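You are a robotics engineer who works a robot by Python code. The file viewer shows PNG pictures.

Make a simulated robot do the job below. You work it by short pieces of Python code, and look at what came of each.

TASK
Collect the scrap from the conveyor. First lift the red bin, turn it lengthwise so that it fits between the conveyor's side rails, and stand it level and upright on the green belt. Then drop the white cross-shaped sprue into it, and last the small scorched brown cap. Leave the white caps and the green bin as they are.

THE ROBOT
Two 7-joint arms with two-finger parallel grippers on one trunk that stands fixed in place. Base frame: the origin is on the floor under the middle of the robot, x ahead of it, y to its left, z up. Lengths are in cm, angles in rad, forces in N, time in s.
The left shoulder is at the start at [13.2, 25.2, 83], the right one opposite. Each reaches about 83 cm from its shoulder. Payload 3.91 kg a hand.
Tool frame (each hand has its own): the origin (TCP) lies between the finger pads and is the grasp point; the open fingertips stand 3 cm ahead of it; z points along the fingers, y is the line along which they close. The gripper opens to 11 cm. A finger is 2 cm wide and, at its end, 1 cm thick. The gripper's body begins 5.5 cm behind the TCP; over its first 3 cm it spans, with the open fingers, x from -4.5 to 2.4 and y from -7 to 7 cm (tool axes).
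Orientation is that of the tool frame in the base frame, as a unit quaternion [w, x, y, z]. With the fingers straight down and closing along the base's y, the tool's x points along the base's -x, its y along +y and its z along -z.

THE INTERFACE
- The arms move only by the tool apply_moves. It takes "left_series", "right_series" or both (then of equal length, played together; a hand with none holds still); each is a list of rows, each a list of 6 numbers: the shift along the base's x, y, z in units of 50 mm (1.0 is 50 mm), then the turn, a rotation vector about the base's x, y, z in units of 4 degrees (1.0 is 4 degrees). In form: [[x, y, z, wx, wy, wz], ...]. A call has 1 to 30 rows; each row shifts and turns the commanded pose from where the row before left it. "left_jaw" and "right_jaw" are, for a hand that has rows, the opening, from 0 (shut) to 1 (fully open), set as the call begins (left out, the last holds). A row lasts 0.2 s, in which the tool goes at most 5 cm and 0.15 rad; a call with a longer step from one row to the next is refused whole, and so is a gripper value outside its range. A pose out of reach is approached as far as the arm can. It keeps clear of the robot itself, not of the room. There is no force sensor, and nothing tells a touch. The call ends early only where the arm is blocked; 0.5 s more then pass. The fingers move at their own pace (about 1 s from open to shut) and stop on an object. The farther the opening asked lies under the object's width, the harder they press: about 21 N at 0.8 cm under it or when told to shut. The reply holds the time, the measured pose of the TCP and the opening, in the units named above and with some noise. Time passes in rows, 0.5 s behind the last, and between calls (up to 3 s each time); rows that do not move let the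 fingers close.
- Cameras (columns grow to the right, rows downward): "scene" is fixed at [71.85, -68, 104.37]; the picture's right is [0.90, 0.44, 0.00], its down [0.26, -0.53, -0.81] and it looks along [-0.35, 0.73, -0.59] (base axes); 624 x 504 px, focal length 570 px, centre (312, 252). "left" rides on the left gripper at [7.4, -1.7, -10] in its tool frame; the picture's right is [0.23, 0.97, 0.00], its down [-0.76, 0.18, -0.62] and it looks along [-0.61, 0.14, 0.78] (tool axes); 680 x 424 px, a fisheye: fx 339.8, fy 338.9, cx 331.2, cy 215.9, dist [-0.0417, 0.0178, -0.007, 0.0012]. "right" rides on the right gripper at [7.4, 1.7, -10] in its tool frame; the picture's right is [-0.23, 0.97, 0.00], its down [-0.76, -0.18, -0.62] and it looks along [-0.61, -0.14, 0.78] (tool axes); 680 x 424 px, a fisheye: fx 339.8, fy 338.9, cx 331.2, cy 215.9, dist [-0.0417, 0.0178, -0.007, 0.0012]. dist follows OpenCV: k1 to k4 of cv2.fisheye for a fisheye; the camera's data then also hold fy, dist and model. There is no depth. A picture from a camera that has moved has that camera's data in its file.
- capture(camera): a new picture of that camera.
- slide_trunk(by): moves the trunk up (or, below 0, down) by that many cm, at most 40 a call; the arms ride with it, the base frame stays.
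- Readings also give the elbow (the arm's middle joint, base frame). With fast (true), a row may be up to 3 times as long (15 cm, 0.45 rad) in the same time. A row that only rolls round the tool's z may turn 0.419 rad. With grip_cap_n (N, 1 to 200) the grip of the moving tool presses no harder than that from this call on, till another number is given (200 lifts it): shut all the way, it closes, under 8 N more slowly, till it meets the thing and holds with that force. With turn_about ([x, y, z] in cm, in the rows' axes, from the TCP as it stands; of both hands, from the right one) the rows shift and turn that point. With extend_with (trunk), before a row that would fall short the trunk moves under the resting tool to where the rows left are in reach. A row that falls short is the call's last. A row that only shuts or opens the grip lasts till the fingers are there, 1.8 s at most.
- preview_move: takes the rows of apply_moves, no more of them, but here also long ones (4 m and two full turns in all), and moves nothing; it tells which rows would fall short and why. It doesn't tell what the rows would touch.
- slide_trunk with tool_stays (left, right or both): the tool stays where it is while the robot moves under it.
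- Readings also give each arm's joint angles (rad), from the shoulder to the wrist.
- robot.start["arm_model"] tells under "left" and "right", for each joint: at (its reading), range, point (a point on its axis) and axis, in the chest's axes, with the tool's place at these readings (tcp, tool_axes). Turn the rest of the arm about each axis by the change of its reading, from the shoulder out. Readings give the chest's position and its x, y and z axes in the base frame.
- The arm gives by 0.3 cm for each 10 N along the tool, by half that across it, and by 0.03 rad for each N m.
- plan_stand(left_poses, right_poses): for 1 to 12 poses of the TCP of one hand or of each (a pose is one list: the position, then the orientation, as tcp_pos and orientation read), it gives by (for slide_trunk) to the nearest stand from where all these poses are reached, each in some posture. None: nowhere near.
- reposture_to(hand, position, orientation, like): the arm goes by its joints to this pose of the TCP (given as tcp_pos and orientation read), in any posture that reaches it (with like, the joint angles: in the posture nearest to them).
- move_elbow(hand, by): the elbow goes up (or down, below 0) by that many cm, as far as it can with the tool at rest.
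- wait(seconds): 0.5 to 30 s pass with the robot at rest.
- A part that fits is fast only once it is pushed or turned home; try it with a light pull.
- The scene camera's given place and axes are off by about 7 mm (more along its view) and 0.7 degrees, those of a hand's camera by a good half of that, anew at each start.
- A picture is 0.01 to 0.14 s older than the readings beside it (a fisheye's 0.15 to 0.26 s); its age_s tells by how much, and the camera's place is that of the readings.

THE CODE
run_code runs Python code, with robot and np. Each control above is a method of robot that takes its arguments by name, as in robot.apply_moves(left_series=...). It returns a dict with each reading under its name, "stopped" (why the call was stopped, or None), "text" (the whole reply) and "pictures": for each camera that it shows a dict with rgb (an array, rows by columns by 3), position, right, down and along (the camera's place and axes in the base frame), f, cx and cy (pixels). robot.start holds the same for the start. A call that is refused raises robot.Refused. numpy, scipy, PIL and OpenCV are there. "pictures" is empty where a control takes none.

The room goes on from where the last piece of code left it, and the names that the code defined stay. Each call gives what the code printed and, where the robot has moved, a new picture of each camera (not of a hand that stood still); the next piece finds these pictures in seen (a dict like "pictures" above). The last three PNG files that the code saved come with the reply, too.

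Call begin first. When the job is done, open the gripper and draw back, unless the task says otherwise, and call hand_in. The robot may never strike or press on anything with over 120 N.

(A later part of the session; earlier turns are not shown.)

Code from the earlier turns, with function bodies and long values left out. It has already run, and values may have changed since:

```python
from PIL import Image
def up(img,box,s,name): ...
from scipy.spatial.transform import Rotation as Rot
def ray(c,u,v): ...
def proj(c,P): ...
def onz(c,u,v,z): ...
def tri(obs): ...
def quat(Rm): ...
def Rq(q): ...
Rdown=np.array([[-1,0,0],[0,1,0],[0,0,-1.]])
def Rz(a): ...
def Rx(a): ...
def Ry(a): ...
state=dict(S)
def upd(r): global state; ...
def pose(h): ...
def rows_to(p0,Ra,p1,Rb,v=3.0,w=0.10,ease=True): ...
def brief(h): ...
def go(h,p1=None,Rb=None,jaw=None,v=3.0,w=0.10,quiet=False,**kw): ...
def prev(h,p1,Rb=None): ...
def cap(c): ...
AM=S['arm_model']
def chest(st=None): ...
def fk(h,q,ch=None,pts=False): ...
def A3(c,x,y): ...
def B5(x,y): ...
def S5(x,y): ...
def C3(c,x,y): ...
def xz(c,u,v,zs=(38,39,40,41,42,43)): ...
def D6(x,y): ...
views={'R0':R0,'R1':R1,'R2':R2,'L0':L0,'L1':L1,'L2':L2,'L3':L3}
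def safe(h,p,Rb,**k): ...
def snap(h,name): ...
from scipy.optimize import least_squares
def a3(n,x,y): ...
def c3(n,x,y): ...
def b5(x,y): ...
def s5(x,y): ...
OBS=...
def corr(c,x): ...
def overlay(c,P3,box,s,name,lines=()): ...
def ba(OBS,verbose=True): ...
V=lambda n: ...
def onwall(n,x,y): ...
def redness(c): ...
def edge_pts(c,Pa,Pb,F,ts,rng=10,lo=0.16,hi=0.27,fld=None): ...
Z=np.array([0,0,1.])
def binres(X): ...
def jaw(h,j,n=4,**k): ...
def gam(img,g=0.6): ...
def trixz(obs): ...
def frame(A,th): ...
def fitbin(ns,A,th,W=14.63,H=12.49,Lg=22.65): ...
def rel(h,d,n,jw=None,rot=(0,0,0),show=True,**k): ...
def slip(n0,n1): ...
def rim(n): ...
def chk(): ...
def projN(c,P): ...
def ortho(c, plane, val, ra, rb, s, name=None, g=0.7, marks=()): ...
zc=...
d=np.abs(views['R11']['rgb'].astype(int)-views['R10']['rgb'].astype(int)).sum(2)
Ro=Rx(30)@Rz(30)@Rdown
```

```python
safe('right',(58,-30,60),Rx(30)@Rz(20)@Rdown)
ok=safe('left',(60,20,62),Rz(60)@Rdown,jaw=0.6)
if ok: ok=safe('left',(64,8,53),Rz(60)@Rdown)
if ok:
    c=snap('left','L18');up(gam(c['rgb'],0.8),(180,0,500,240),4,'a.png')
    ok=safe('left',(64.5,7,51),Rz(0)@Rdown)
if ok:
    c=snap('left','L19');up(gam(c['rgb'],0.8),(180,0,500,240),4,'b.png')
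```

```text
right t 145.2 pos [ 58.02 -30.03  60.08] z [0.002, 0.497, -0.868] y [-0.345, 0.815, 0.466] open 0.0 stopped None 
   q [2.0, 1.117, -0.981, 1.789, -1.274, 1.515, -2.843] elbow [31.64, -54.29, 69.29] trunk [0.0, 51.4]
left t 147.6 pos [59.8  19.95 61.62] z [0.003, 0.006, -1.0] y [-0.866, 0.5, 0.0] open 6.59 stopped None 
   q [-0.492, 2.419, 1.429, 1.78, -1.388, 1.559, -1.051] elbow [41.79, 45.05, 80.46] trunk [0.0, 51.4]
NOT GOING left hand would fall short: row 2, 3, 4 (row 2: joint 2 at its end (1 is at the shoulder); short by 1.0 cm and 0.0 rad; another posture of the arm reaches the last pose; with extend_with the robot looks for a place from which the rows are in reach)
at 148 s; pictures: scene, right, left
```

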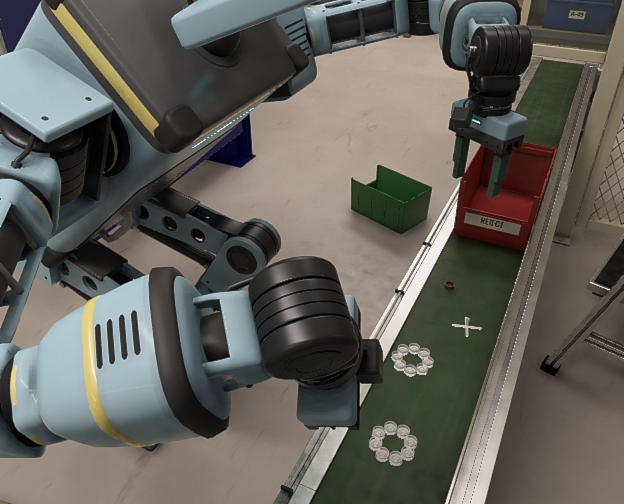

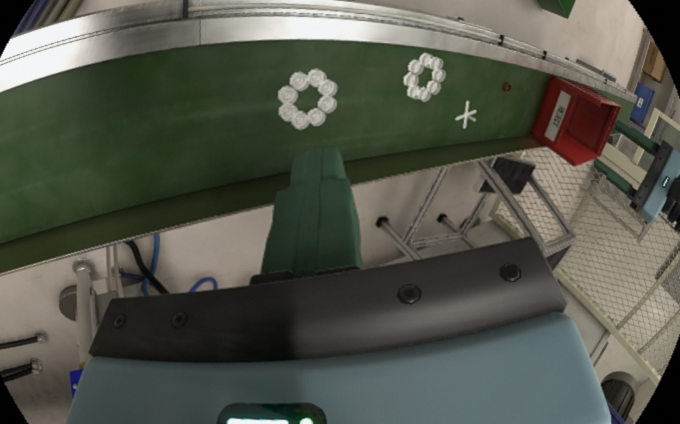

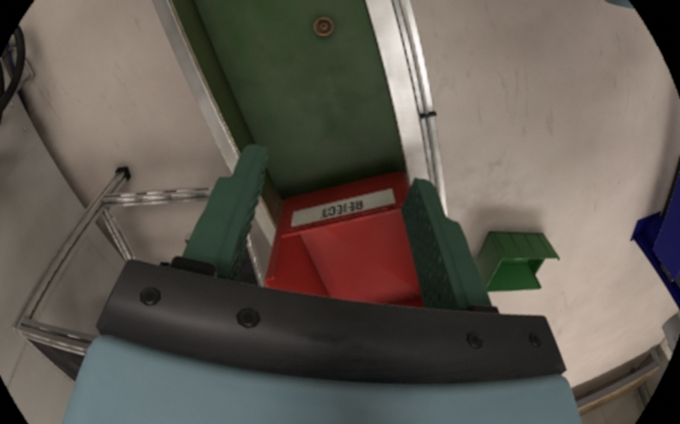

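```python
ok=safe('left',(47,47,66),Rz(45)@Rdown)
q=np.array(state['left_joint angles']);p,Rm=pose('left')
qb=q.copy();qb[0]+=np.pi;qb[1]=np.pi-q[1];qb[2]-=np.pi
print(q,qb,fk('left',qb)[0],fk('left',q)[0])
for t in np.linspace(0,1,6):
    pp,RR,P=fk('left',q+(qb-q)*t,pts=True);print(t,pp,P[3])
```

```text
left t 150.5 pos [47.26 46.95 66.07] z [-0.0, -0.004, -1.0] y [-0.707, 0.707, -0.003] open 6.59 stopped None 
   q [-0.305, 1.627, 1.454, 1.984, -1.414, 1.85, -1.866] elbow [20.0, 58.24, 76.13] trunk [0.0, 51.4]
[-0.3   1.63  1.45  1.98 -1.41  1.85 -1.87] [ 2.84  1.51 -1.69  1.98 -1.41  1.85 -1.87] [47.39 46.92 66.06] [47.39 46.92 66.05]
0.0 [47.39 46.92 66.05] [20.07 58.19 76.13]
0.2 [46.63 48.06 66.2 ] [18.93 58.32 76.32]
0.4 [46.22 48.45 65.78] [18.34 58.4  75.72]
0.6000000000000001 [46.43 48.   65.33] [18.64 58.4  75.07]
0.8 [47.   47.22 65.38] [19.48 58.3  75.13]
1.0 [47.39 46.92 66.06] [20.07 58.19 76.14]
at 150 s; pictures: scene, left
```

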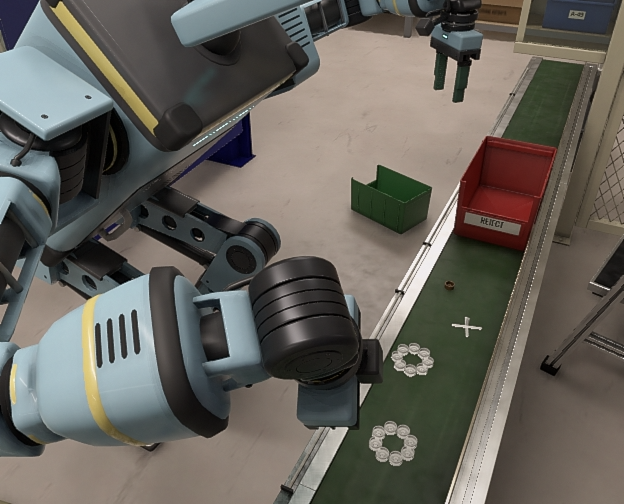

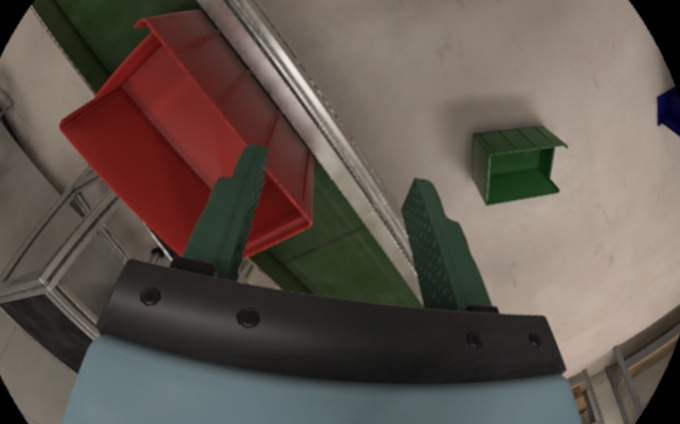

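```python
like=[2.6,1.5,-1.45,1.98,-1.41,1.85,-1.87]
r=upd(robot.reposture_to(hand='left',position=[float(x) for x in p],orientation=quat(Rz(45)@Rdown),like=like));brief('left')
ok=state['left_joint angles'][0]>1.5 and safe('left',(60,20,62),Rz(60)@Rdown,jaw=0.6)
if ok: ok=safe('left',(64,8,53),Rz(60)@Rdown)
if ok:
    c=snap('left','L18');up(gam(c['rgb'],0.8),(180,0,500,240),4,'a.png')
    ok=safe('left',(64.5,7,51),Rz(0)@Rdown)
if ok:
    c=snap('left','L19');up(gam(c['rgb'],0.8),(180,0,500,240),4,'b.png')
```

```text
left t 156.9 pos [47.25 47.   66.07] z [0.002, 0.001, -1.0] y [-0.707, 0.707, -0.001] open 6.59 stopped None 
   q [-0.712, 1.625, 1.871, 1.991, -1.433, 1.868, -1.864] elbow [19.93, 58.41, 75.53] trunk [-0.4, 51.0]
at 157 s; pictures: scene
```

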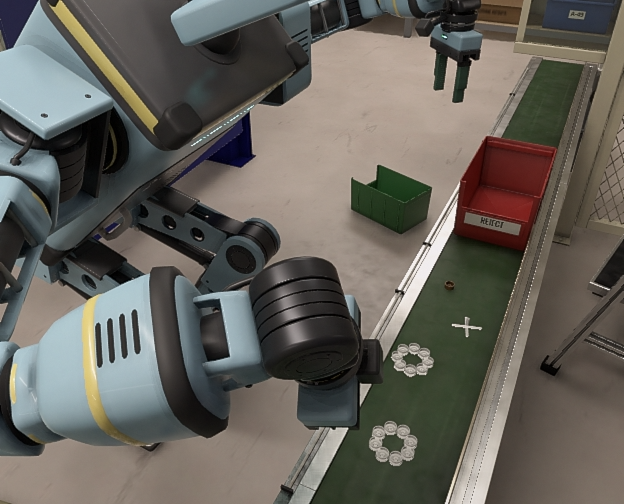

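```python
print(r['text'])
RG={h:np.array(AM[h]['range']) for h in AM if h in('left','right')}
def ik(h,p,Rb,q0,wq=0.02):
    q0=np.array(q0,float)
    def res(q):
        pp,RR=fk(h,q);return np.r_[(pp-p)*3,Rot.from_matrix(RR@Rb.T).as_rotvec()*100,(q-q0)*wq*10]
    s=least_squares(res,np.clip(q0,RG[h][:,0]+.06,RG[h][:,1]-.06),bounds=(RG[h][:,0]+.05,RG[h][:,1]-.05));return s.x,np.linalg.norm(s.fun[:6])
q=np.array(state['left_joint angles'])
for pt,yw in [((54,34,66),45),((64.6,6.4,42.8),0),((64.6,6.4,42.8),90),((62.4,45,50),0)]:
    qq,e=ik('left',np.array(pt,float),Rz(yw)@Rdown,[2.4,0.9,-1.4,1.8,-1.5,1.6,-1.5]);print(pt,qq,round(e,3),fk('left',qq,pts=True)[2][3])
qq,e=ik('left',np.array((54,34,66.)),Rz(45)@Rdown,[2.4,1.1,-1.4,1.9,-1.5,1.8,-1.5])
for t in np.linspace(0,1,7):
    pp,RR,P=fk('left',q+(qq-q)*t,pts=True);print(round(t,2),pp,P[3])
```

```text
t: 156.9
left_tcp_pos: [47.25, 47.0, 66.07]
left_orientation: [0.001, -0.383, 0.924, 0.0]
left_opening: 6.59
left_joint angles: [-0.712, 1.625, 1.871, 1.991, -1.433, 1.868, -1.864]
left_elbow: [19.93, 58.41, 75.53]
right_tcp_pos: [57.8, -30.06, 60.06]
right_orientation: [0.046, -0.169, 0.952, 0.253]
right_opening: 0.0
right_joint angles: [1.993, 1.115, -0.984, 1.789, -1.279, 1.508, -2.848]
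right_elbow: [31.7, -54.02, 69.39]
trunk travel left (down, up): [-0.4, 51.0]
chest position: [14.1, 0.05, 76.03]
chest axes: [[0.6736, 0.0, -0.7391], [0.0, 1.0, 0.0], [0.7391, 0.0, 0.6736]]
(54, 34, 66) [ 2.5   1.13 -1.37  1.95 -1.42  1.83 -1.51] 0.0 [32.09 54.14 76.81]
(64.6, 6.4, 42.8) [ 2.19  0.28 -1.63  1.33 -1.74  1.4  -2.07] 0.001 [47.49 31.48 67.41]
(64.6, 6.4, 42.8) [ 2.14  0.28 -1.56  1.33 -1.8   1.45 -0.51] 0.001 [47.17 31.51 66.1 ]
(62.4, 45, 50) [ 2.25  1.1  -1.53  1.49 -1.63  1.48 -2.76] 0.001 [32.92 53.63 72.08]
0.0 [47.24 47.05 65.95] [20.08 58.33 75.56]
0.17 [45.55 49.42 65.49] [17.49 58.6  75.  ]
0.33 [45.01 49.48 63.41] [16.58 58.57 72.22]
0.5 [46.57 46.57 61.33] [18.62 58.06 69.08]
0.67 [49.51 41.54 60.96] [23.26 57.06 67.93]
0.83 [52.28 36.5  62.72] [28.64 55.66 70.36]
1.0 [54. 34. 66.] [32.19 54.11 76.47]
at 157 s; pictures: none, as the robot has not moved
```

```python
pt=np.array((54,32,69.))
qq,e=ik('left',pt,Rz(45)@Rdown,[2.4,1.1,-1.3,1.9,-1.5,1.8,-1.5]);print(qq,e)
r=upd(robot.reposture_to(hand='left',position=pt.tolist(),orientation=quat(Rz(45)@Rdown),like=[float(x) for x in qq]));brief('left')
```

```text
[ 2.49  1.06 -1.26  1.93 -1.39  1.92 -1.45] 0.00011341276511260059
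left t 164.7 pos [54.   32.04 68.96] z [-0.001, -0.003, -1.0] y [-0.709, 0.705, -0.001] open 6.59 stopped None 
   q [2.539, 1.072, -1.335, 1.934, -1.375, 1.876, -1.456] elbow [33.63, 53.06, 78.37] trunk [-0.7, 50.8]
at 165 s; pictures: scene, left
```

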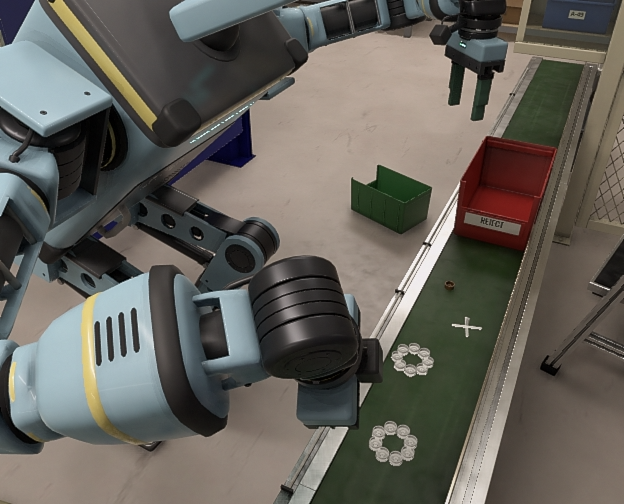

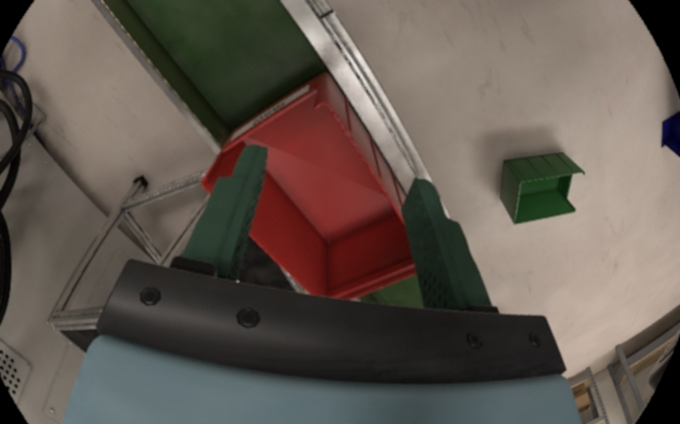

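```python
ok=safe('left',(61,16,62),Rz(70)@Rdown,jaw=0.6)
if ok: ok=safe('left',(64,8,52),Rz(80)@Rdown)
if ok:
    c=snap('left','L18');up(gam(c['rgb'],0.8),(180,0,500,240),4,'a.png')
    ok=safe('left',(64.5,7,51),Rz(0)@Rdown)
if ok:
    c=snap('left','L19');up(gam(c['rgb'],0.8),(180,0,500,240),4,'b.png')
```

```text
left t 166.8 pos [61.12 16.02 61.99] z [-0.0, 0.007, -1.0] y [-0.939, 0.344, 0.003] open 6.59 stopped None 
   q [2.457, 0.599, -1.452, 1.686, -1.51, 1.721, -0.827] elbow [44.77, 41.56, 76.47] trunk [-0.5, 50.9]
left t 168.5 pos [64.03  7.85 51.95] z [-0.001, -0.008, -1.0] y [-0.985, 0.173, -0.001] open 6.59 stopped None 
   q [2.302, 0.36, -1.529, 1.466, -1.662, 1.562, -0.641] elbow [47.73, 34.18, 71.32] trunk [-0.5, 50.9]
left t 172.4 pos [64.39  7.06 51.07] z [0.004, -0.004, -1.0] y [0.002, 1.0, -0.004] open 6.59 stopped None 
   q [2.316, 0.333, -1.574, 1.435, -1.649, 1.525, -2.04] elbow [47.78, 33.18, 71.21] trunk [-0.5, 50.9]
at 173 s; pictures: scene, left, a.png, b.png
```

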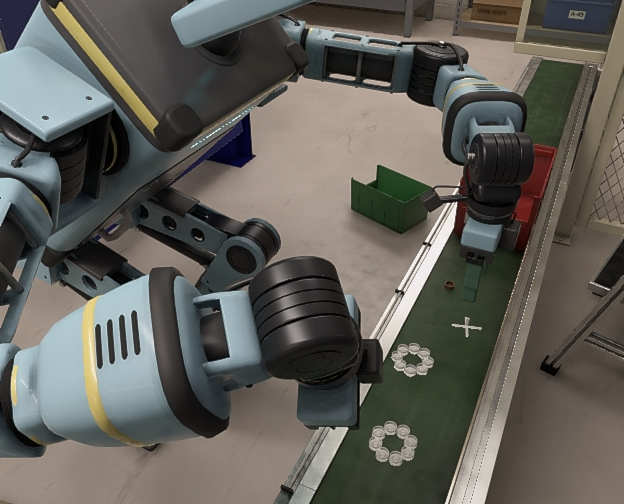

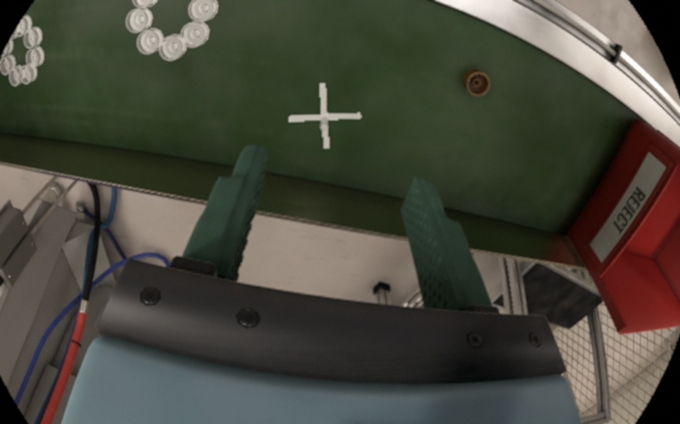

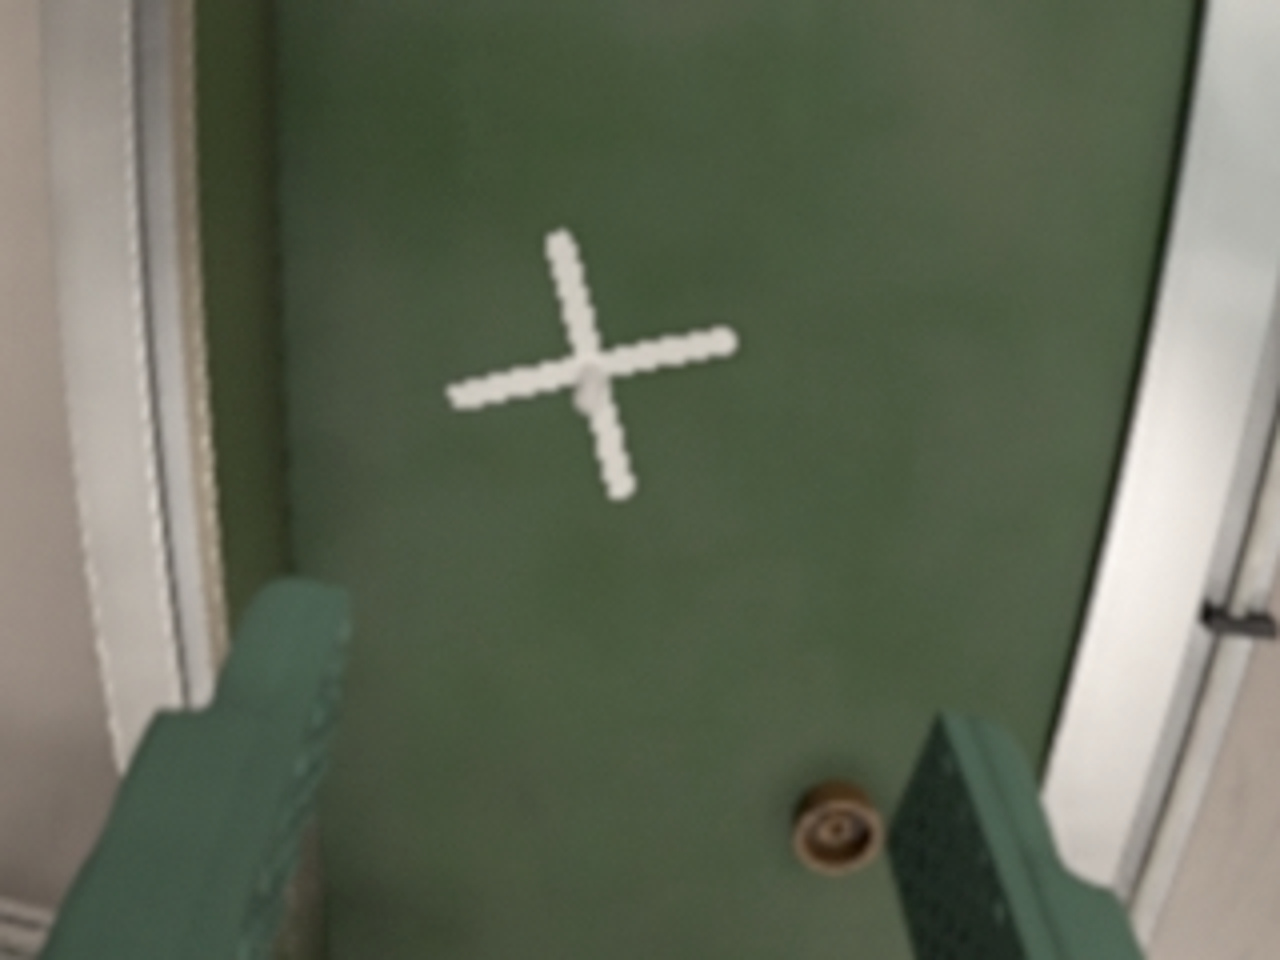

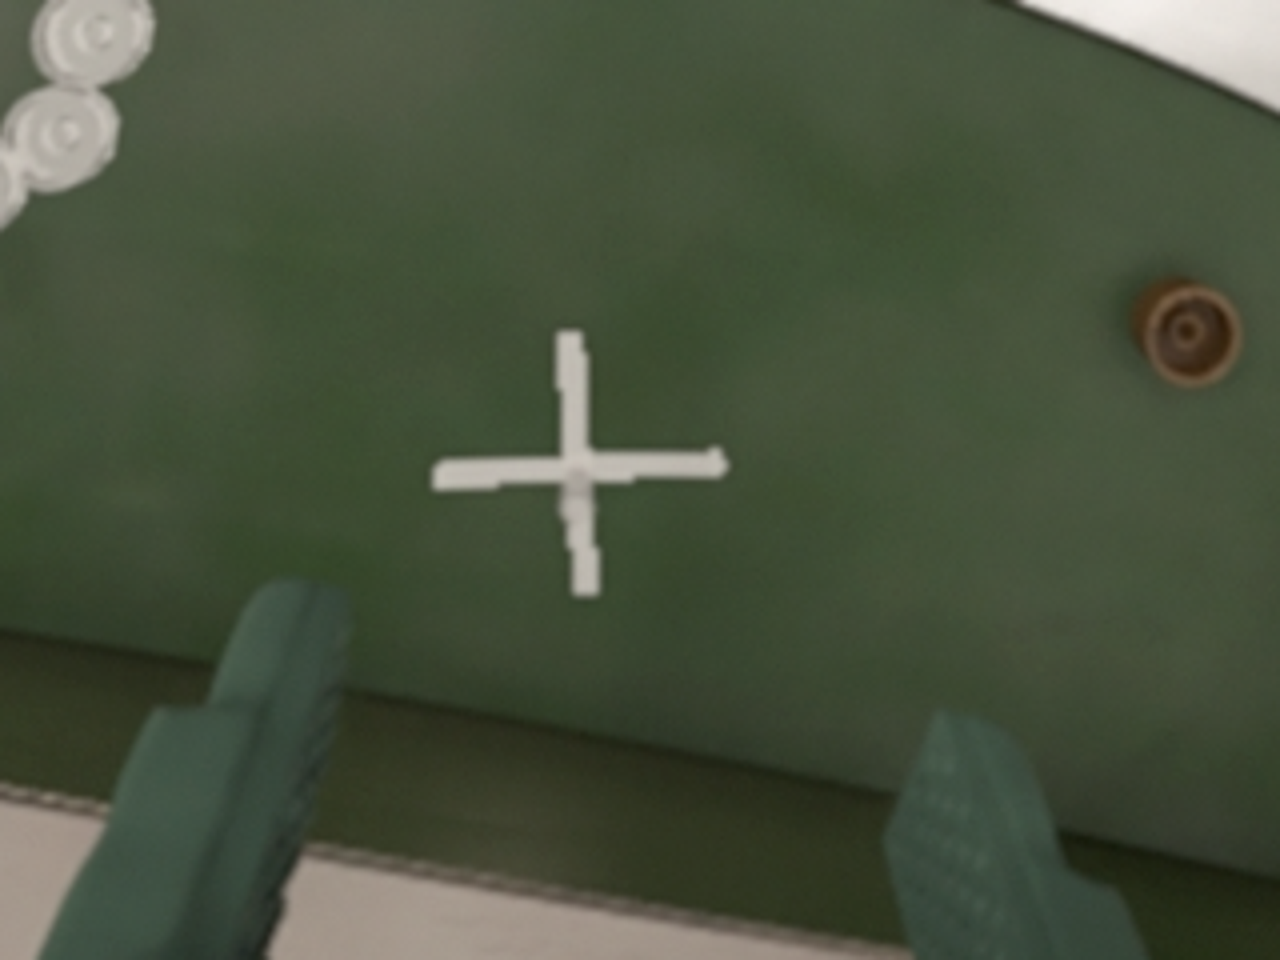

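```python
def e4(n,x,y): return (n,180+x/4-0.375,y/4-0.375)
OBS['sprue']+=[e4('L18',590,368),e4('L19',577,468)]
OBS['cap']=[c3('R2',818,490),c3('R4',556,224),e4('L18',837,833),e4('L19',1192,336)]
OBS['clamp']+=[e4('L18',1243,622)]
OBS['tip -y']=[e4('L18',558,229),e4('L19',431,477),c3('R2',462,325),c3('R4',717,626)]
OBS['tip +y']=[e4('L18',622,500),e4('L19',728,462),c3('R2',590,408),c3('R4',698,471)]
OBS['tip -x']=[e4('L18',739,340),e4('L19',568,329),c3('R2',574,308),c3('R4',622,559)]
OBS['tip +x']=[e4('L18',447,397),e4('L19',587,598),c3('R2',481,421),c3('R4',791,542)]
OBS['stem']=[e4('L18',588,402),e4('L19',573,510),c3('R2',518,387)]
PT=ba(OBS)
for k1,k2 in [('tip +y','tip -y'),('tip +x','tip -x')]:
    d=PT[k1]-PT[k2];print(np.linalg.norm(d),np.degrees(np.arctan2(d[1],d[0])))
```

```text
Traceback (most recent call last):
  File "code48", line 11, in <module>
    PT=ba(OBS)
  File "code18", line 23, in ba
    s=least_squares(res,X0,loss='soft_l1')
  File "code18", line 9, in res
    cc={n:corr(views[n],cx[n[0]]) for n in views}
                        ~~^^^^^^
KeyError: 'T'
at 173 s; pictures: none, as the robot has not moved
```

```python
for k in ['T1','T2']: views.pop(k,None)
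PT=ba(OBS)
for k1,k2 in [('tip +y','tip -y'),('tip +x','tip -x')]:
    d=PT[k1]-PT[k2];print(np.linalg.norm(d),np.degrees(np.arctan2(d[1],d[0])))
```

```text
L [-0.26 -0.63 -0.34] [ 0.16 -0.18 -0.15]
R [ 0.42 -0.16 -0.23] [-0.13  0.16 -0.14]
s [ 0.35 -0.13 -0.06] [ 0.36 -0.01 -0.43]
back far [31.96 82.45 12.39] [1.9 0.8 0.5 1.3 0.2]
back near [22.49 71.69 11.95] [1.  0.4 1.8 0.8 0.4]
front far [49.37 67.47 12.35] [1.4 1.1 0.7 1.3]
in floor back far [32.   82.03  0.12] [1.9 0.1 1.1 0.9 0.2]
in floor front far [48.18 67.28  1.56] [1.3 0.9 1.7 0.9]
floor front near [39.69 57.1  -0.01] [2.  0.3 1.6 1.7]
green rim [29.64 86.14 12.35] [1.8 0.5 0.5 1.4 1.5]
sprue [64.66  6.42 39.76] [0.3 0.8 0.4 1.3 0.6 0.5 0.7 0.6]
cap [59.29 15.38 40.48] [0.7 0.7 1.  1.6]
clamp [51.7  10.15 39.83] [0.5 0.8 0.3 0.5 1.4 0.3 0.1 0.2]
clamp2 [51.69 26.97 39.66] [0.3 0.3 0.4 0.3 0.4]
ring [58.93 -4.93 40.06] [0.5 0.4 0.4 1.3 0.4]
tip -y [65.31  4.03 39.89] [0.7 1.2 0.3 0.8]
tip +y [63.95  8.83 39.81] [1.  0.6 1.1 1. ]
tip -x [62.23  5.75 39.85] [0.5 0.6 0.8 0.6]
tip +x [67.03  7.07 39.82] [0.9 1.5 0.3 0.8]
stem [64.7   6.45 41.47] [0.6 0.  0.9]
ftL5 [36.05 60.95 30.03] [2.9 2.4 0.2 1.8]
ftR4 [61.88 12.03 56.01] [2.2 1.4 1.2 1.8]
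4.991800744165856 105.7376610727462
4.9745541670861115 15.309755972201733
at 173 s; pictures: none, as the robot has not moved
```

```python
Rs=Rz(60.5)@Rdown; ps=np.array([64.67,6.43,0])
safe('left',ps+Z*50,Rs,jaw=0.35)
safe('left',ps+Z*45.6,Rs,v=1.2)
c=snap('left','L20');p,Rm=c['tcp']
def fingers(c,op):
    p,Rm=c['tcp'];return [(p+Rm@[x,y*op/2,3],'cyan') for x in(-1,1) for y in(-1,1)]
cc=V('L20');cc['rgb']=gam(c['rgb'],0.8)
overlay(cc,[(PT[k],'red') for k in ['tip -y','tip +y','tip -x','tip +x','stem','sprue']]+fingers(c,state['left_opening']),(220,60,460,260),5,'a.png')
```

```text
left t 175.5 pos [64.65  6.39 49.91] z [-0.0, 0.004, -1.0] y [-0.87, 0.492, 0.002] open 3.88 stopped None 
   q [2.278, 0.3, -1.56, 1.388, -1.686, 1.525, -0.995] elbow [47.71, 31.78, 70.8] trunk [-0.5, 50.9]
left t 176.7 pos [64.67  6.34 45.61] z [-0.001, 0.006, -1.0] y [-0.87, 0.494, 0.004] open 3.88 stopped None 
   q [2.213, 0.288, -1.592, 1.351, -1.733, 1.463, -1.014] elbow [47.82, 31.98, 68.43] trunk [-0.2, 51.2]
at 177 s; pictures: scene, left, a.png
```

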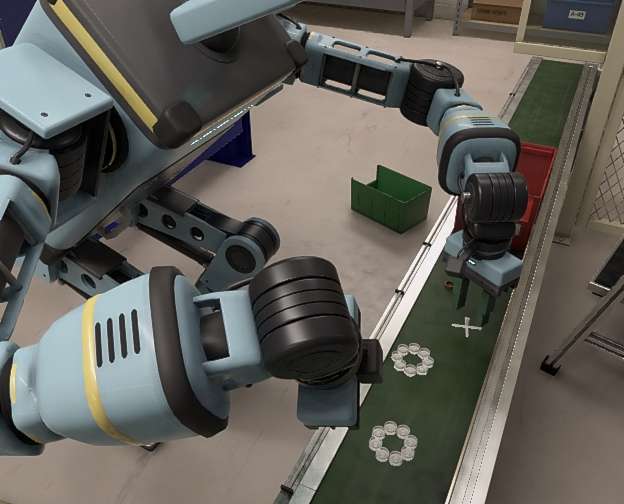

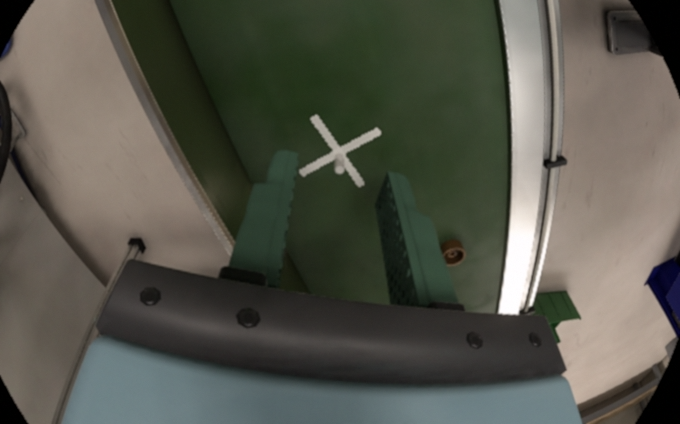

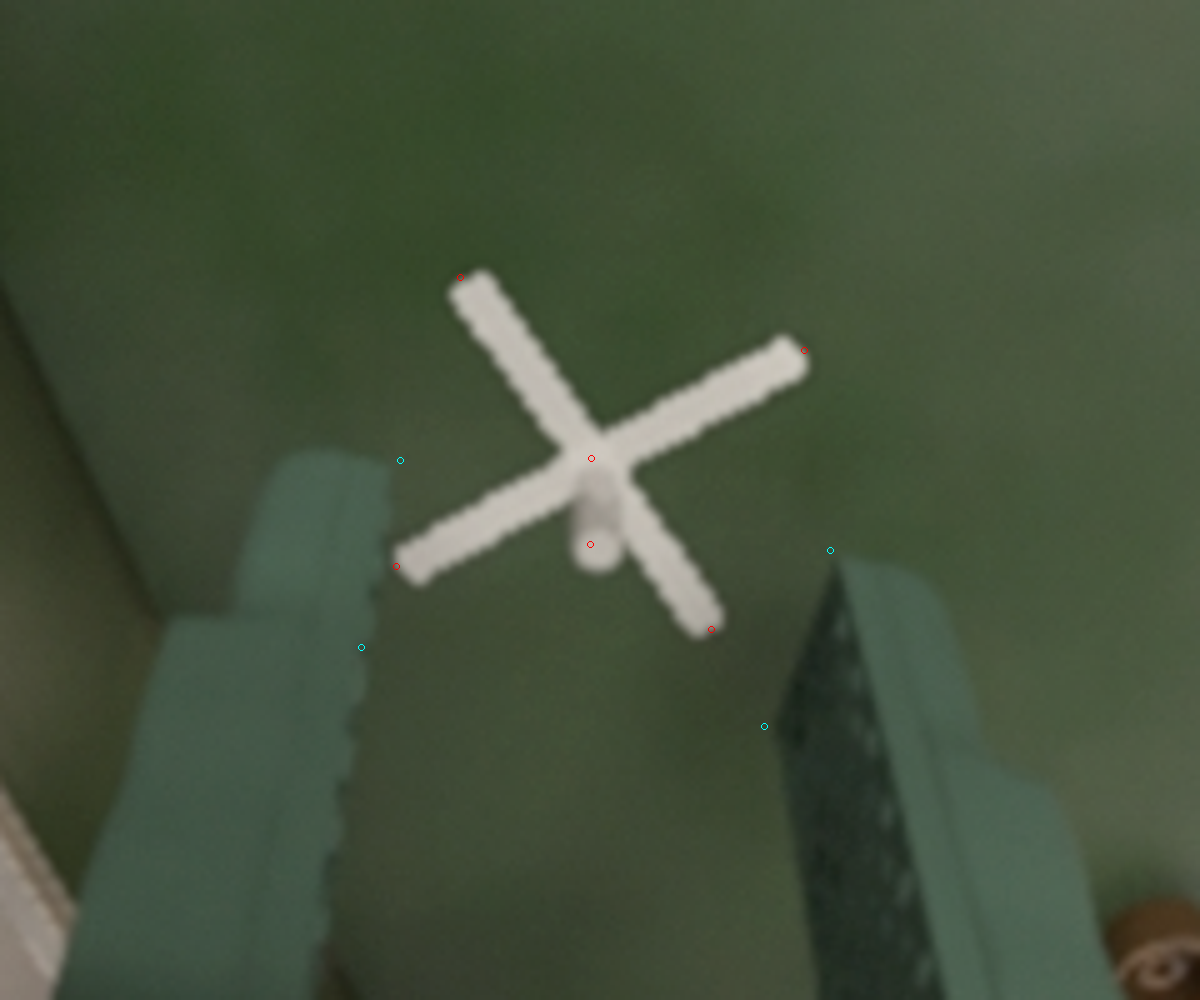

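```python
rel('left',(0,0.05,-2.15),5)
snap('left','L21')
jaw('left',0.12,n=3)
jaw('left',0.0,n=4,grip_cap_n=12)
snap('left','L22')
im=np.hstack([gam(views[n]['rgb'][80:280,240:440],0.8) for n in('L21','L22')]);Image.fromarray(im).resize((1400,700),Image.BICUBIC).save('a.png')
```

```text
left t 178.6 pos [64.72  6.46 43.48] z [-0.0, 0.004, -1.0] y [-0.87, 0.494, 0.002] open 3.88 stopped None 
   q [2.182, 0.279, -1.606, 1.325, -1.758, 1.429, -1.026] elbow [47.12, 31.4, 67.48] trunk [-1.0, 50.4]
left t 180.1 pos [64.72  6.49 43.45] z [-0.0, 0.004, -1.0] y [-0.87, 0.494, 0.002] open 1.28 stopped None 
   q [2.18, 0.281, -1.606, 1.325, -1.758, 1.429, -1.026] elbow [47.12, 31.4, 67.48] trunk [-1.0, 50.4]
left t 181.5 pos [64.72  6.49 43.45] z [-0.0, 0.004, -1.0] y [-0.87, 0.494, 0.002] open 0.4 stopped None 
   q [2.18, 0.281, -1.606, 1.325, -1.758, 1.429, -1.026] elbow [47.12, 31.4, 67.48] trunk [-1.0, 50.4]
at 182 s; pictures: scene, left, a.png
```

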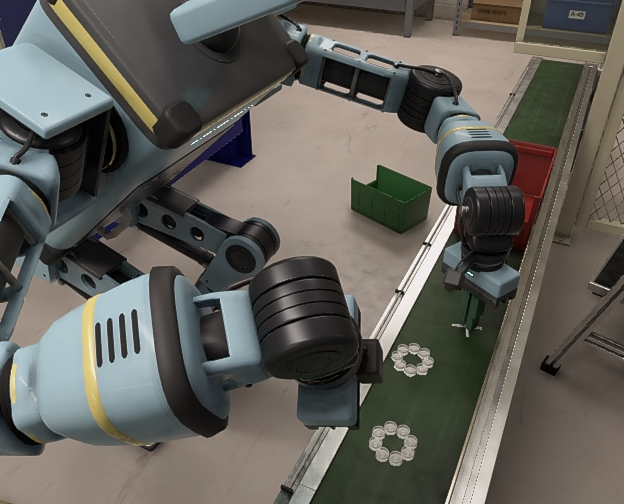

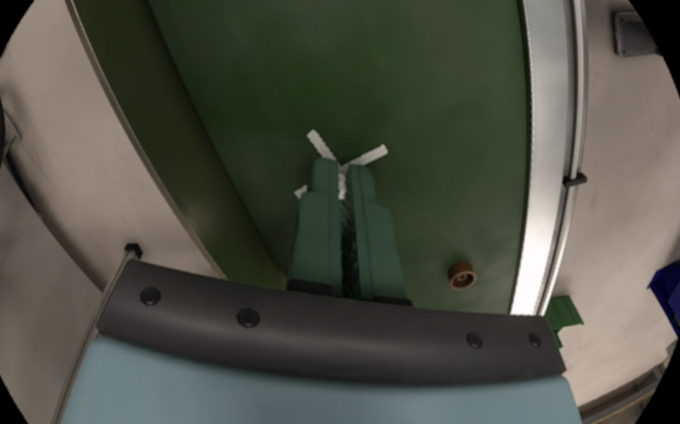

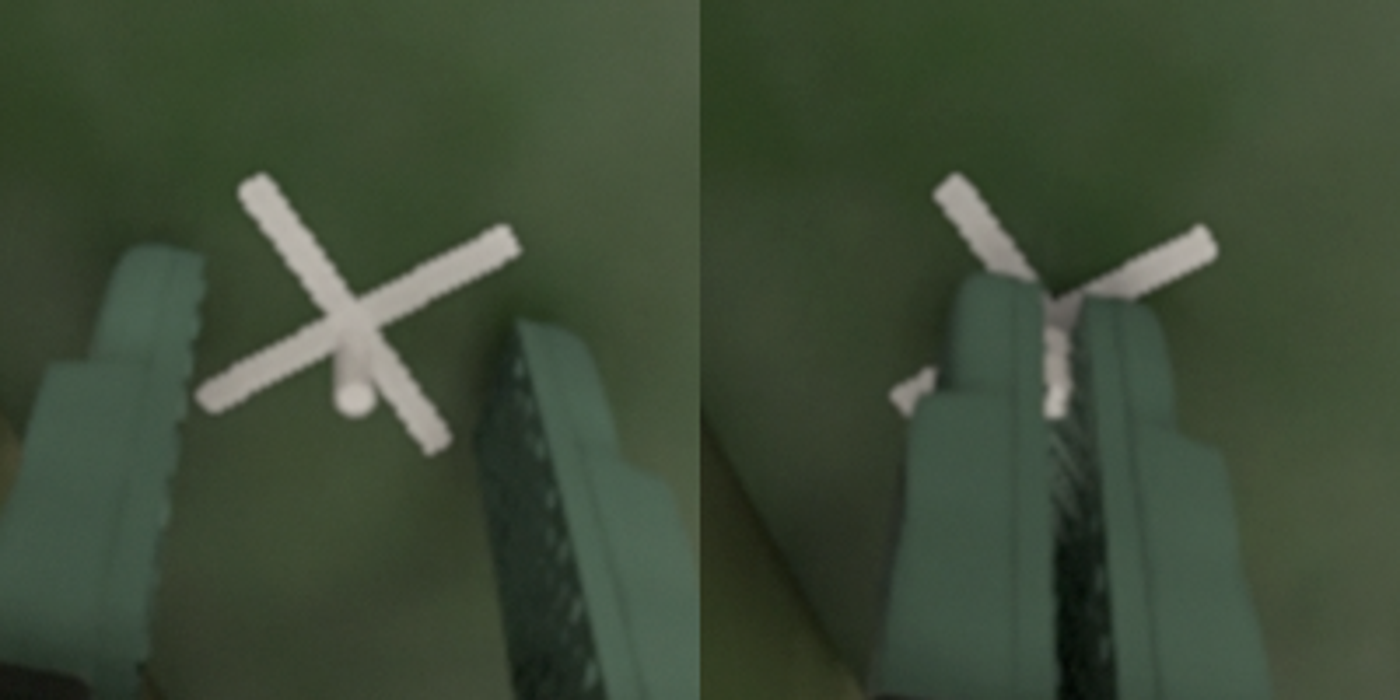

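```python
rel('left',(0,0,2),5,jw=0.0)
snap('left','L23')
if state['left_opening']>0.25:
    rel('left',(-2.2,4,12.5),16,jw=0.0)
    snap('left','L24')
im=np.hstack([gam(views[n]['rgb'][80:280,240:440],0.8) for n in('L23','L24')]);Image.fromarray(im).resize((1400,700),Image.BICUBIC).save('a.png')
p,_=pose('left')
rows=[[0,(45-p[1])/5/8,0,0,0,0]]*8+[[0,0,-1,0,0,0]]*2
print(robot.preview_move(left_series=rows)['text'])
```

```text
left t 183.4 pos [64.7   6.59 45.47] z [-0.0, 0.004, -1.0] y [-0.87, 0.494, 0.002] open 0.4 stopped None 
   q [2.21, 0.29, -1.59, 1.351, -1.738, 1.461, -1.016] elbow [47.42, 31.79, 68.36] trunk [-1.0, 50.4]
left t 187.3 pos [62.35 10.59 58.16] z [-0.01, -0.003, -1.0] y [-0.87, 0.492, 0.007] open 0.4 stopped None 
   q [2.379, 0.452, -1.47, 1.581, -1.585, 1.663, -0.958] elbow [46.89, 37.15, 74.47] trunk [-1.0, 50.4]
every row is in reach
at 188 s; pictures: scene, left, a.png
```

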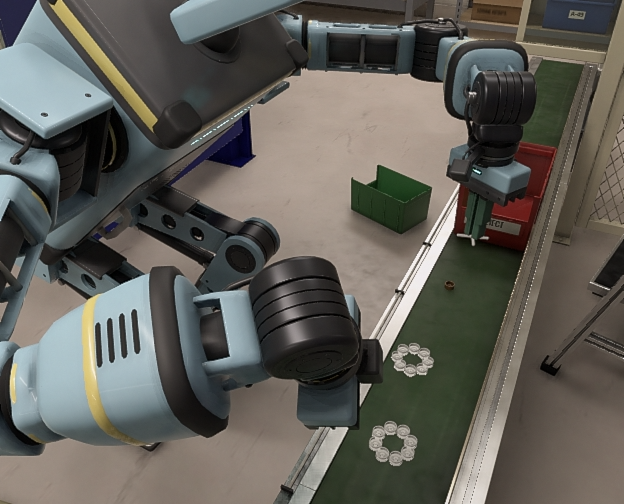

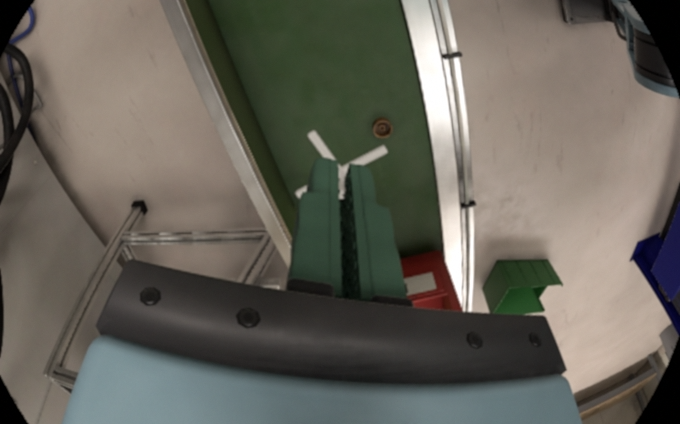

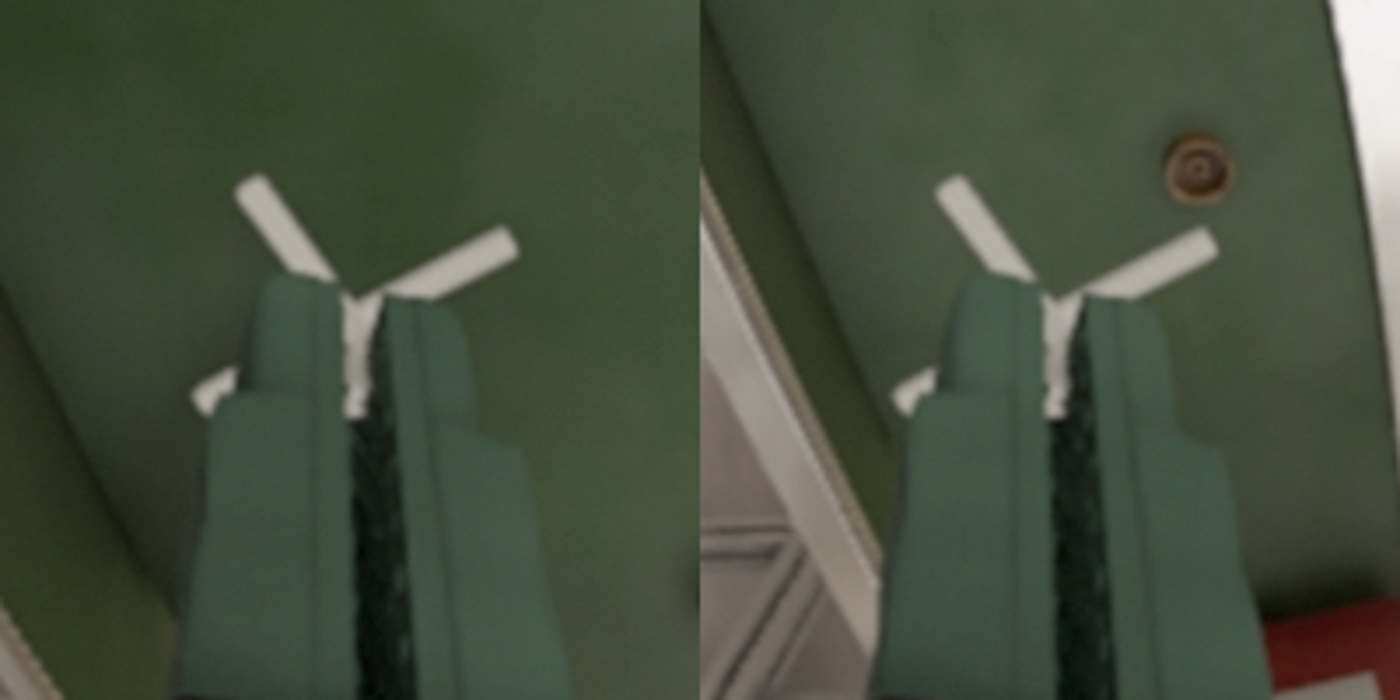

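```python
p,_=pose('left')
rel('left',(62.4-p[0],47.5-p[1],0),26,jw=0.0)
snap('left','L25')
if state['left_opening']>0.25:
    p,_=pose('left');rel('left',(62.4-p[0],47.5-p[1],48.4-p[2]),10,jw=0.0)
    snap('left','L26')
```

```text
left t 193.5 pos [62.46 47.54 57.9 ] z [-0.009, -0.001, -1.0] y [-0.87, 0.492, 0.007] open 0.4 stopped None 
   q [2.367, 1.124, -1.443, 1.431, -1.597, 1.672, -1.78] elbow [32.8, 53.82, 74.12] trunk [-0.2, 51.2]
left t 196.3 pos [62.34 47.59 48.36] z [-0.009, -0.001, -1.0] y [-0.87, 0.492, 0.007] open 0.4 stopped None 
   q [2.189, 1.119, -1.473, 1.422, -1.646, 1.471, -1.784] elbow [32.61, 53.73, 70.9] trunk [-0.2, 51.2]
at 197 s; pictures: scene, left
```

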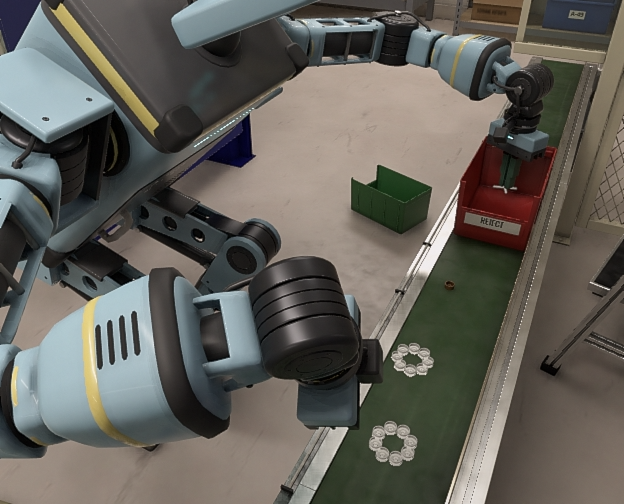

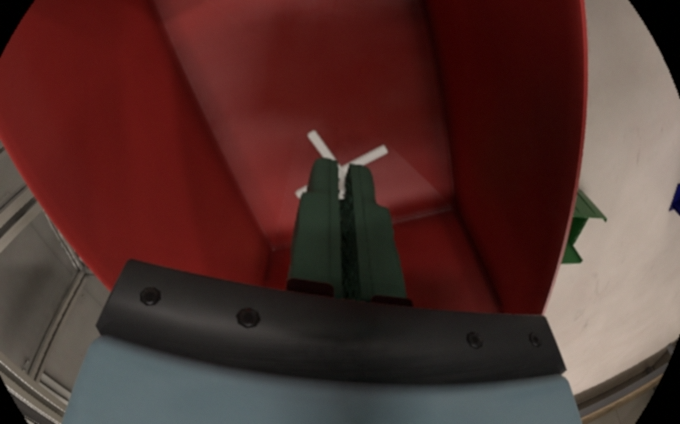

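```python
jaw('left',0.36,n=4)
snap('left','L27')
rel('left',(0,0,10),8)
snap('left','L28')
Image.fromarray(np.hstack([views['L27']['rgb'],views['L28']['rgb']])).save('a.png')
```

```text
left t 198.2 pos [62.33 47.58 48.35] z [-0.009, -0.001, -1.0] y [-0.87, 0.492, 0.007] open 3.95 stopped None 
   q [2.187, 1.119, -1.473, 1.422, -1.646, 1.471, -1.784] elbow [32.61, 53.73, 70.9] trunk [-0.2, 51.2]
left t 200.7 pos [62.26 47.62 58.37] z [-0.006, -0.001, -1.0] y [-0.87, 0.494, 0.005] open 3.95 stopped None 
   q [2.368, 1.129, -1.428, 1.438, -1.597, 1.688, -1.78] elbow [32.4, 53.78, 74.03] trunk [-0.2, 51.2]
at 201 s; pictures: scene, left, a.png
```

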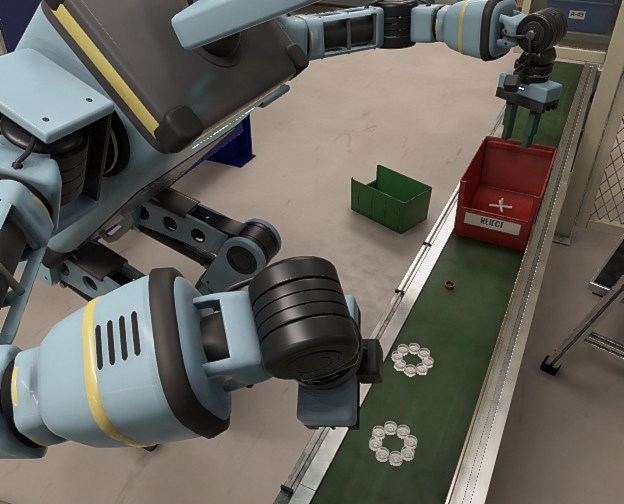

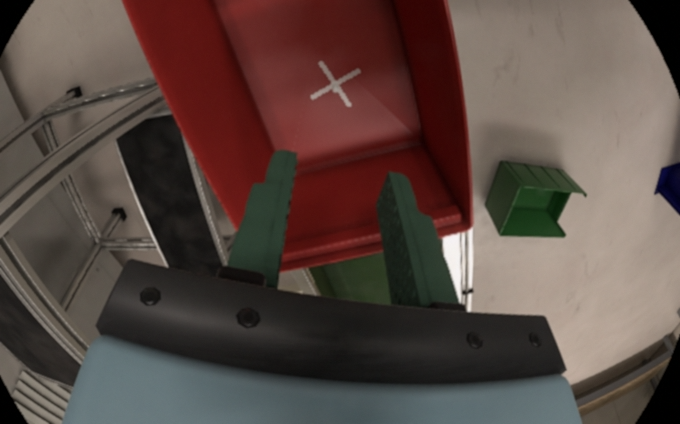

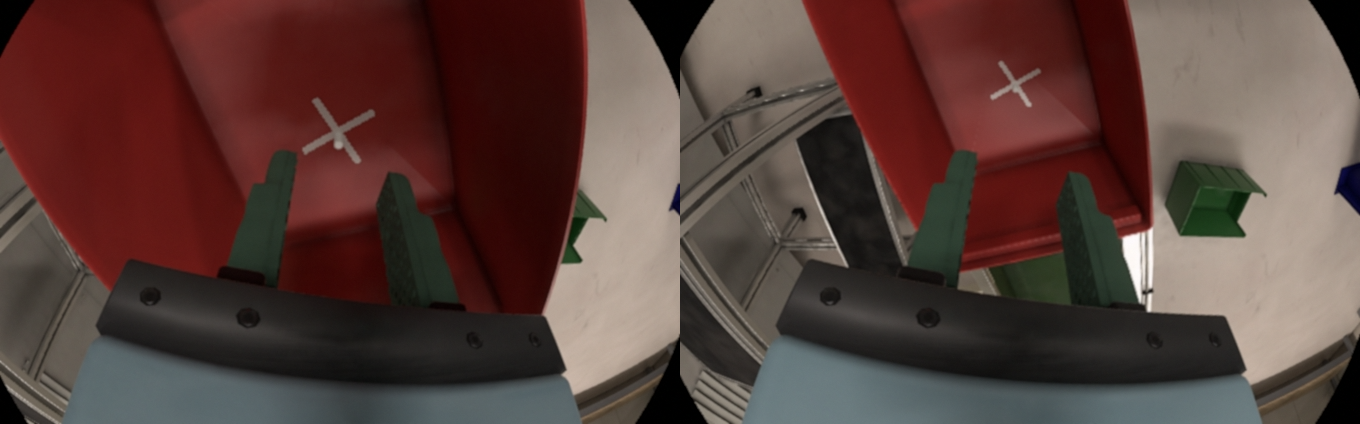

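```python
Rc=Rz(45)@Rdown; pc=np.array([59.3,15.4,0])
ok=safe('left',pc+Z*58,Rc,jaw=0.36)
if ok: ok=safe('left',pc+Z*50,Rc,v=2)
if ok: ok=safe('left',pc+Z*45.5,Rc,v=1.2)
c=snap('left','L29')
cc=V('L29');cc['rgb']=gam(c['rgb'],0.8)
circ=[(PT['cap']+[0.85*np.cos(t),0.85*np.sin(t),0],'red') for t in np.linspace(0,6.28,13)]+[(PT['cap']*[1,1,0]+[0.85*np.cos(t),0.85*np.sin(t),39.6],'yellow') for t in np.linspace(0,6.28,13)]
overlay(cc,circ+fingers(c,state['left_opening']),(260,100,420,230),7,'a.png')
```

```text
left t 204.1 pos [59.51 15.41 58.22] z [0.003, -0.001, -1.0] y [-0.709, 0.705, -0.003] open 3.95 stopped None 
   q [2.367, 0.62, -1.45, 1.775, -1.583, 1.674, -1.203] elbow [44.27, 42.29, 74.01] trunk [-0.2, 51.2]
left t 205.8 pos [59.34 15.22 50.01] z [0.003, -0.001, -1.0] y [-0.709, 0.705, -0.003] open 3.95 stopped None 
   q [2.229, 0.618, -1.515, 1.766, -1.721, 1.553, -1.21] elbow [44.26, 42.18, 69.88] trunk [0.0, 51.4]
left t 207.3 pos [59.29 15.54 45.43] z [0.002, 0.001, -1.0] y [-0.7, 0.714, -0.001] open 3.95 stopped None 
   q [2.155, 0.614, -1.55, 1.737, -1.794, 1.484, -1.234] elbow [43.21, 41.78, 67.64] trunk [0.0, 51.4]
at 208 s; pictures: scene, left, a.png
```

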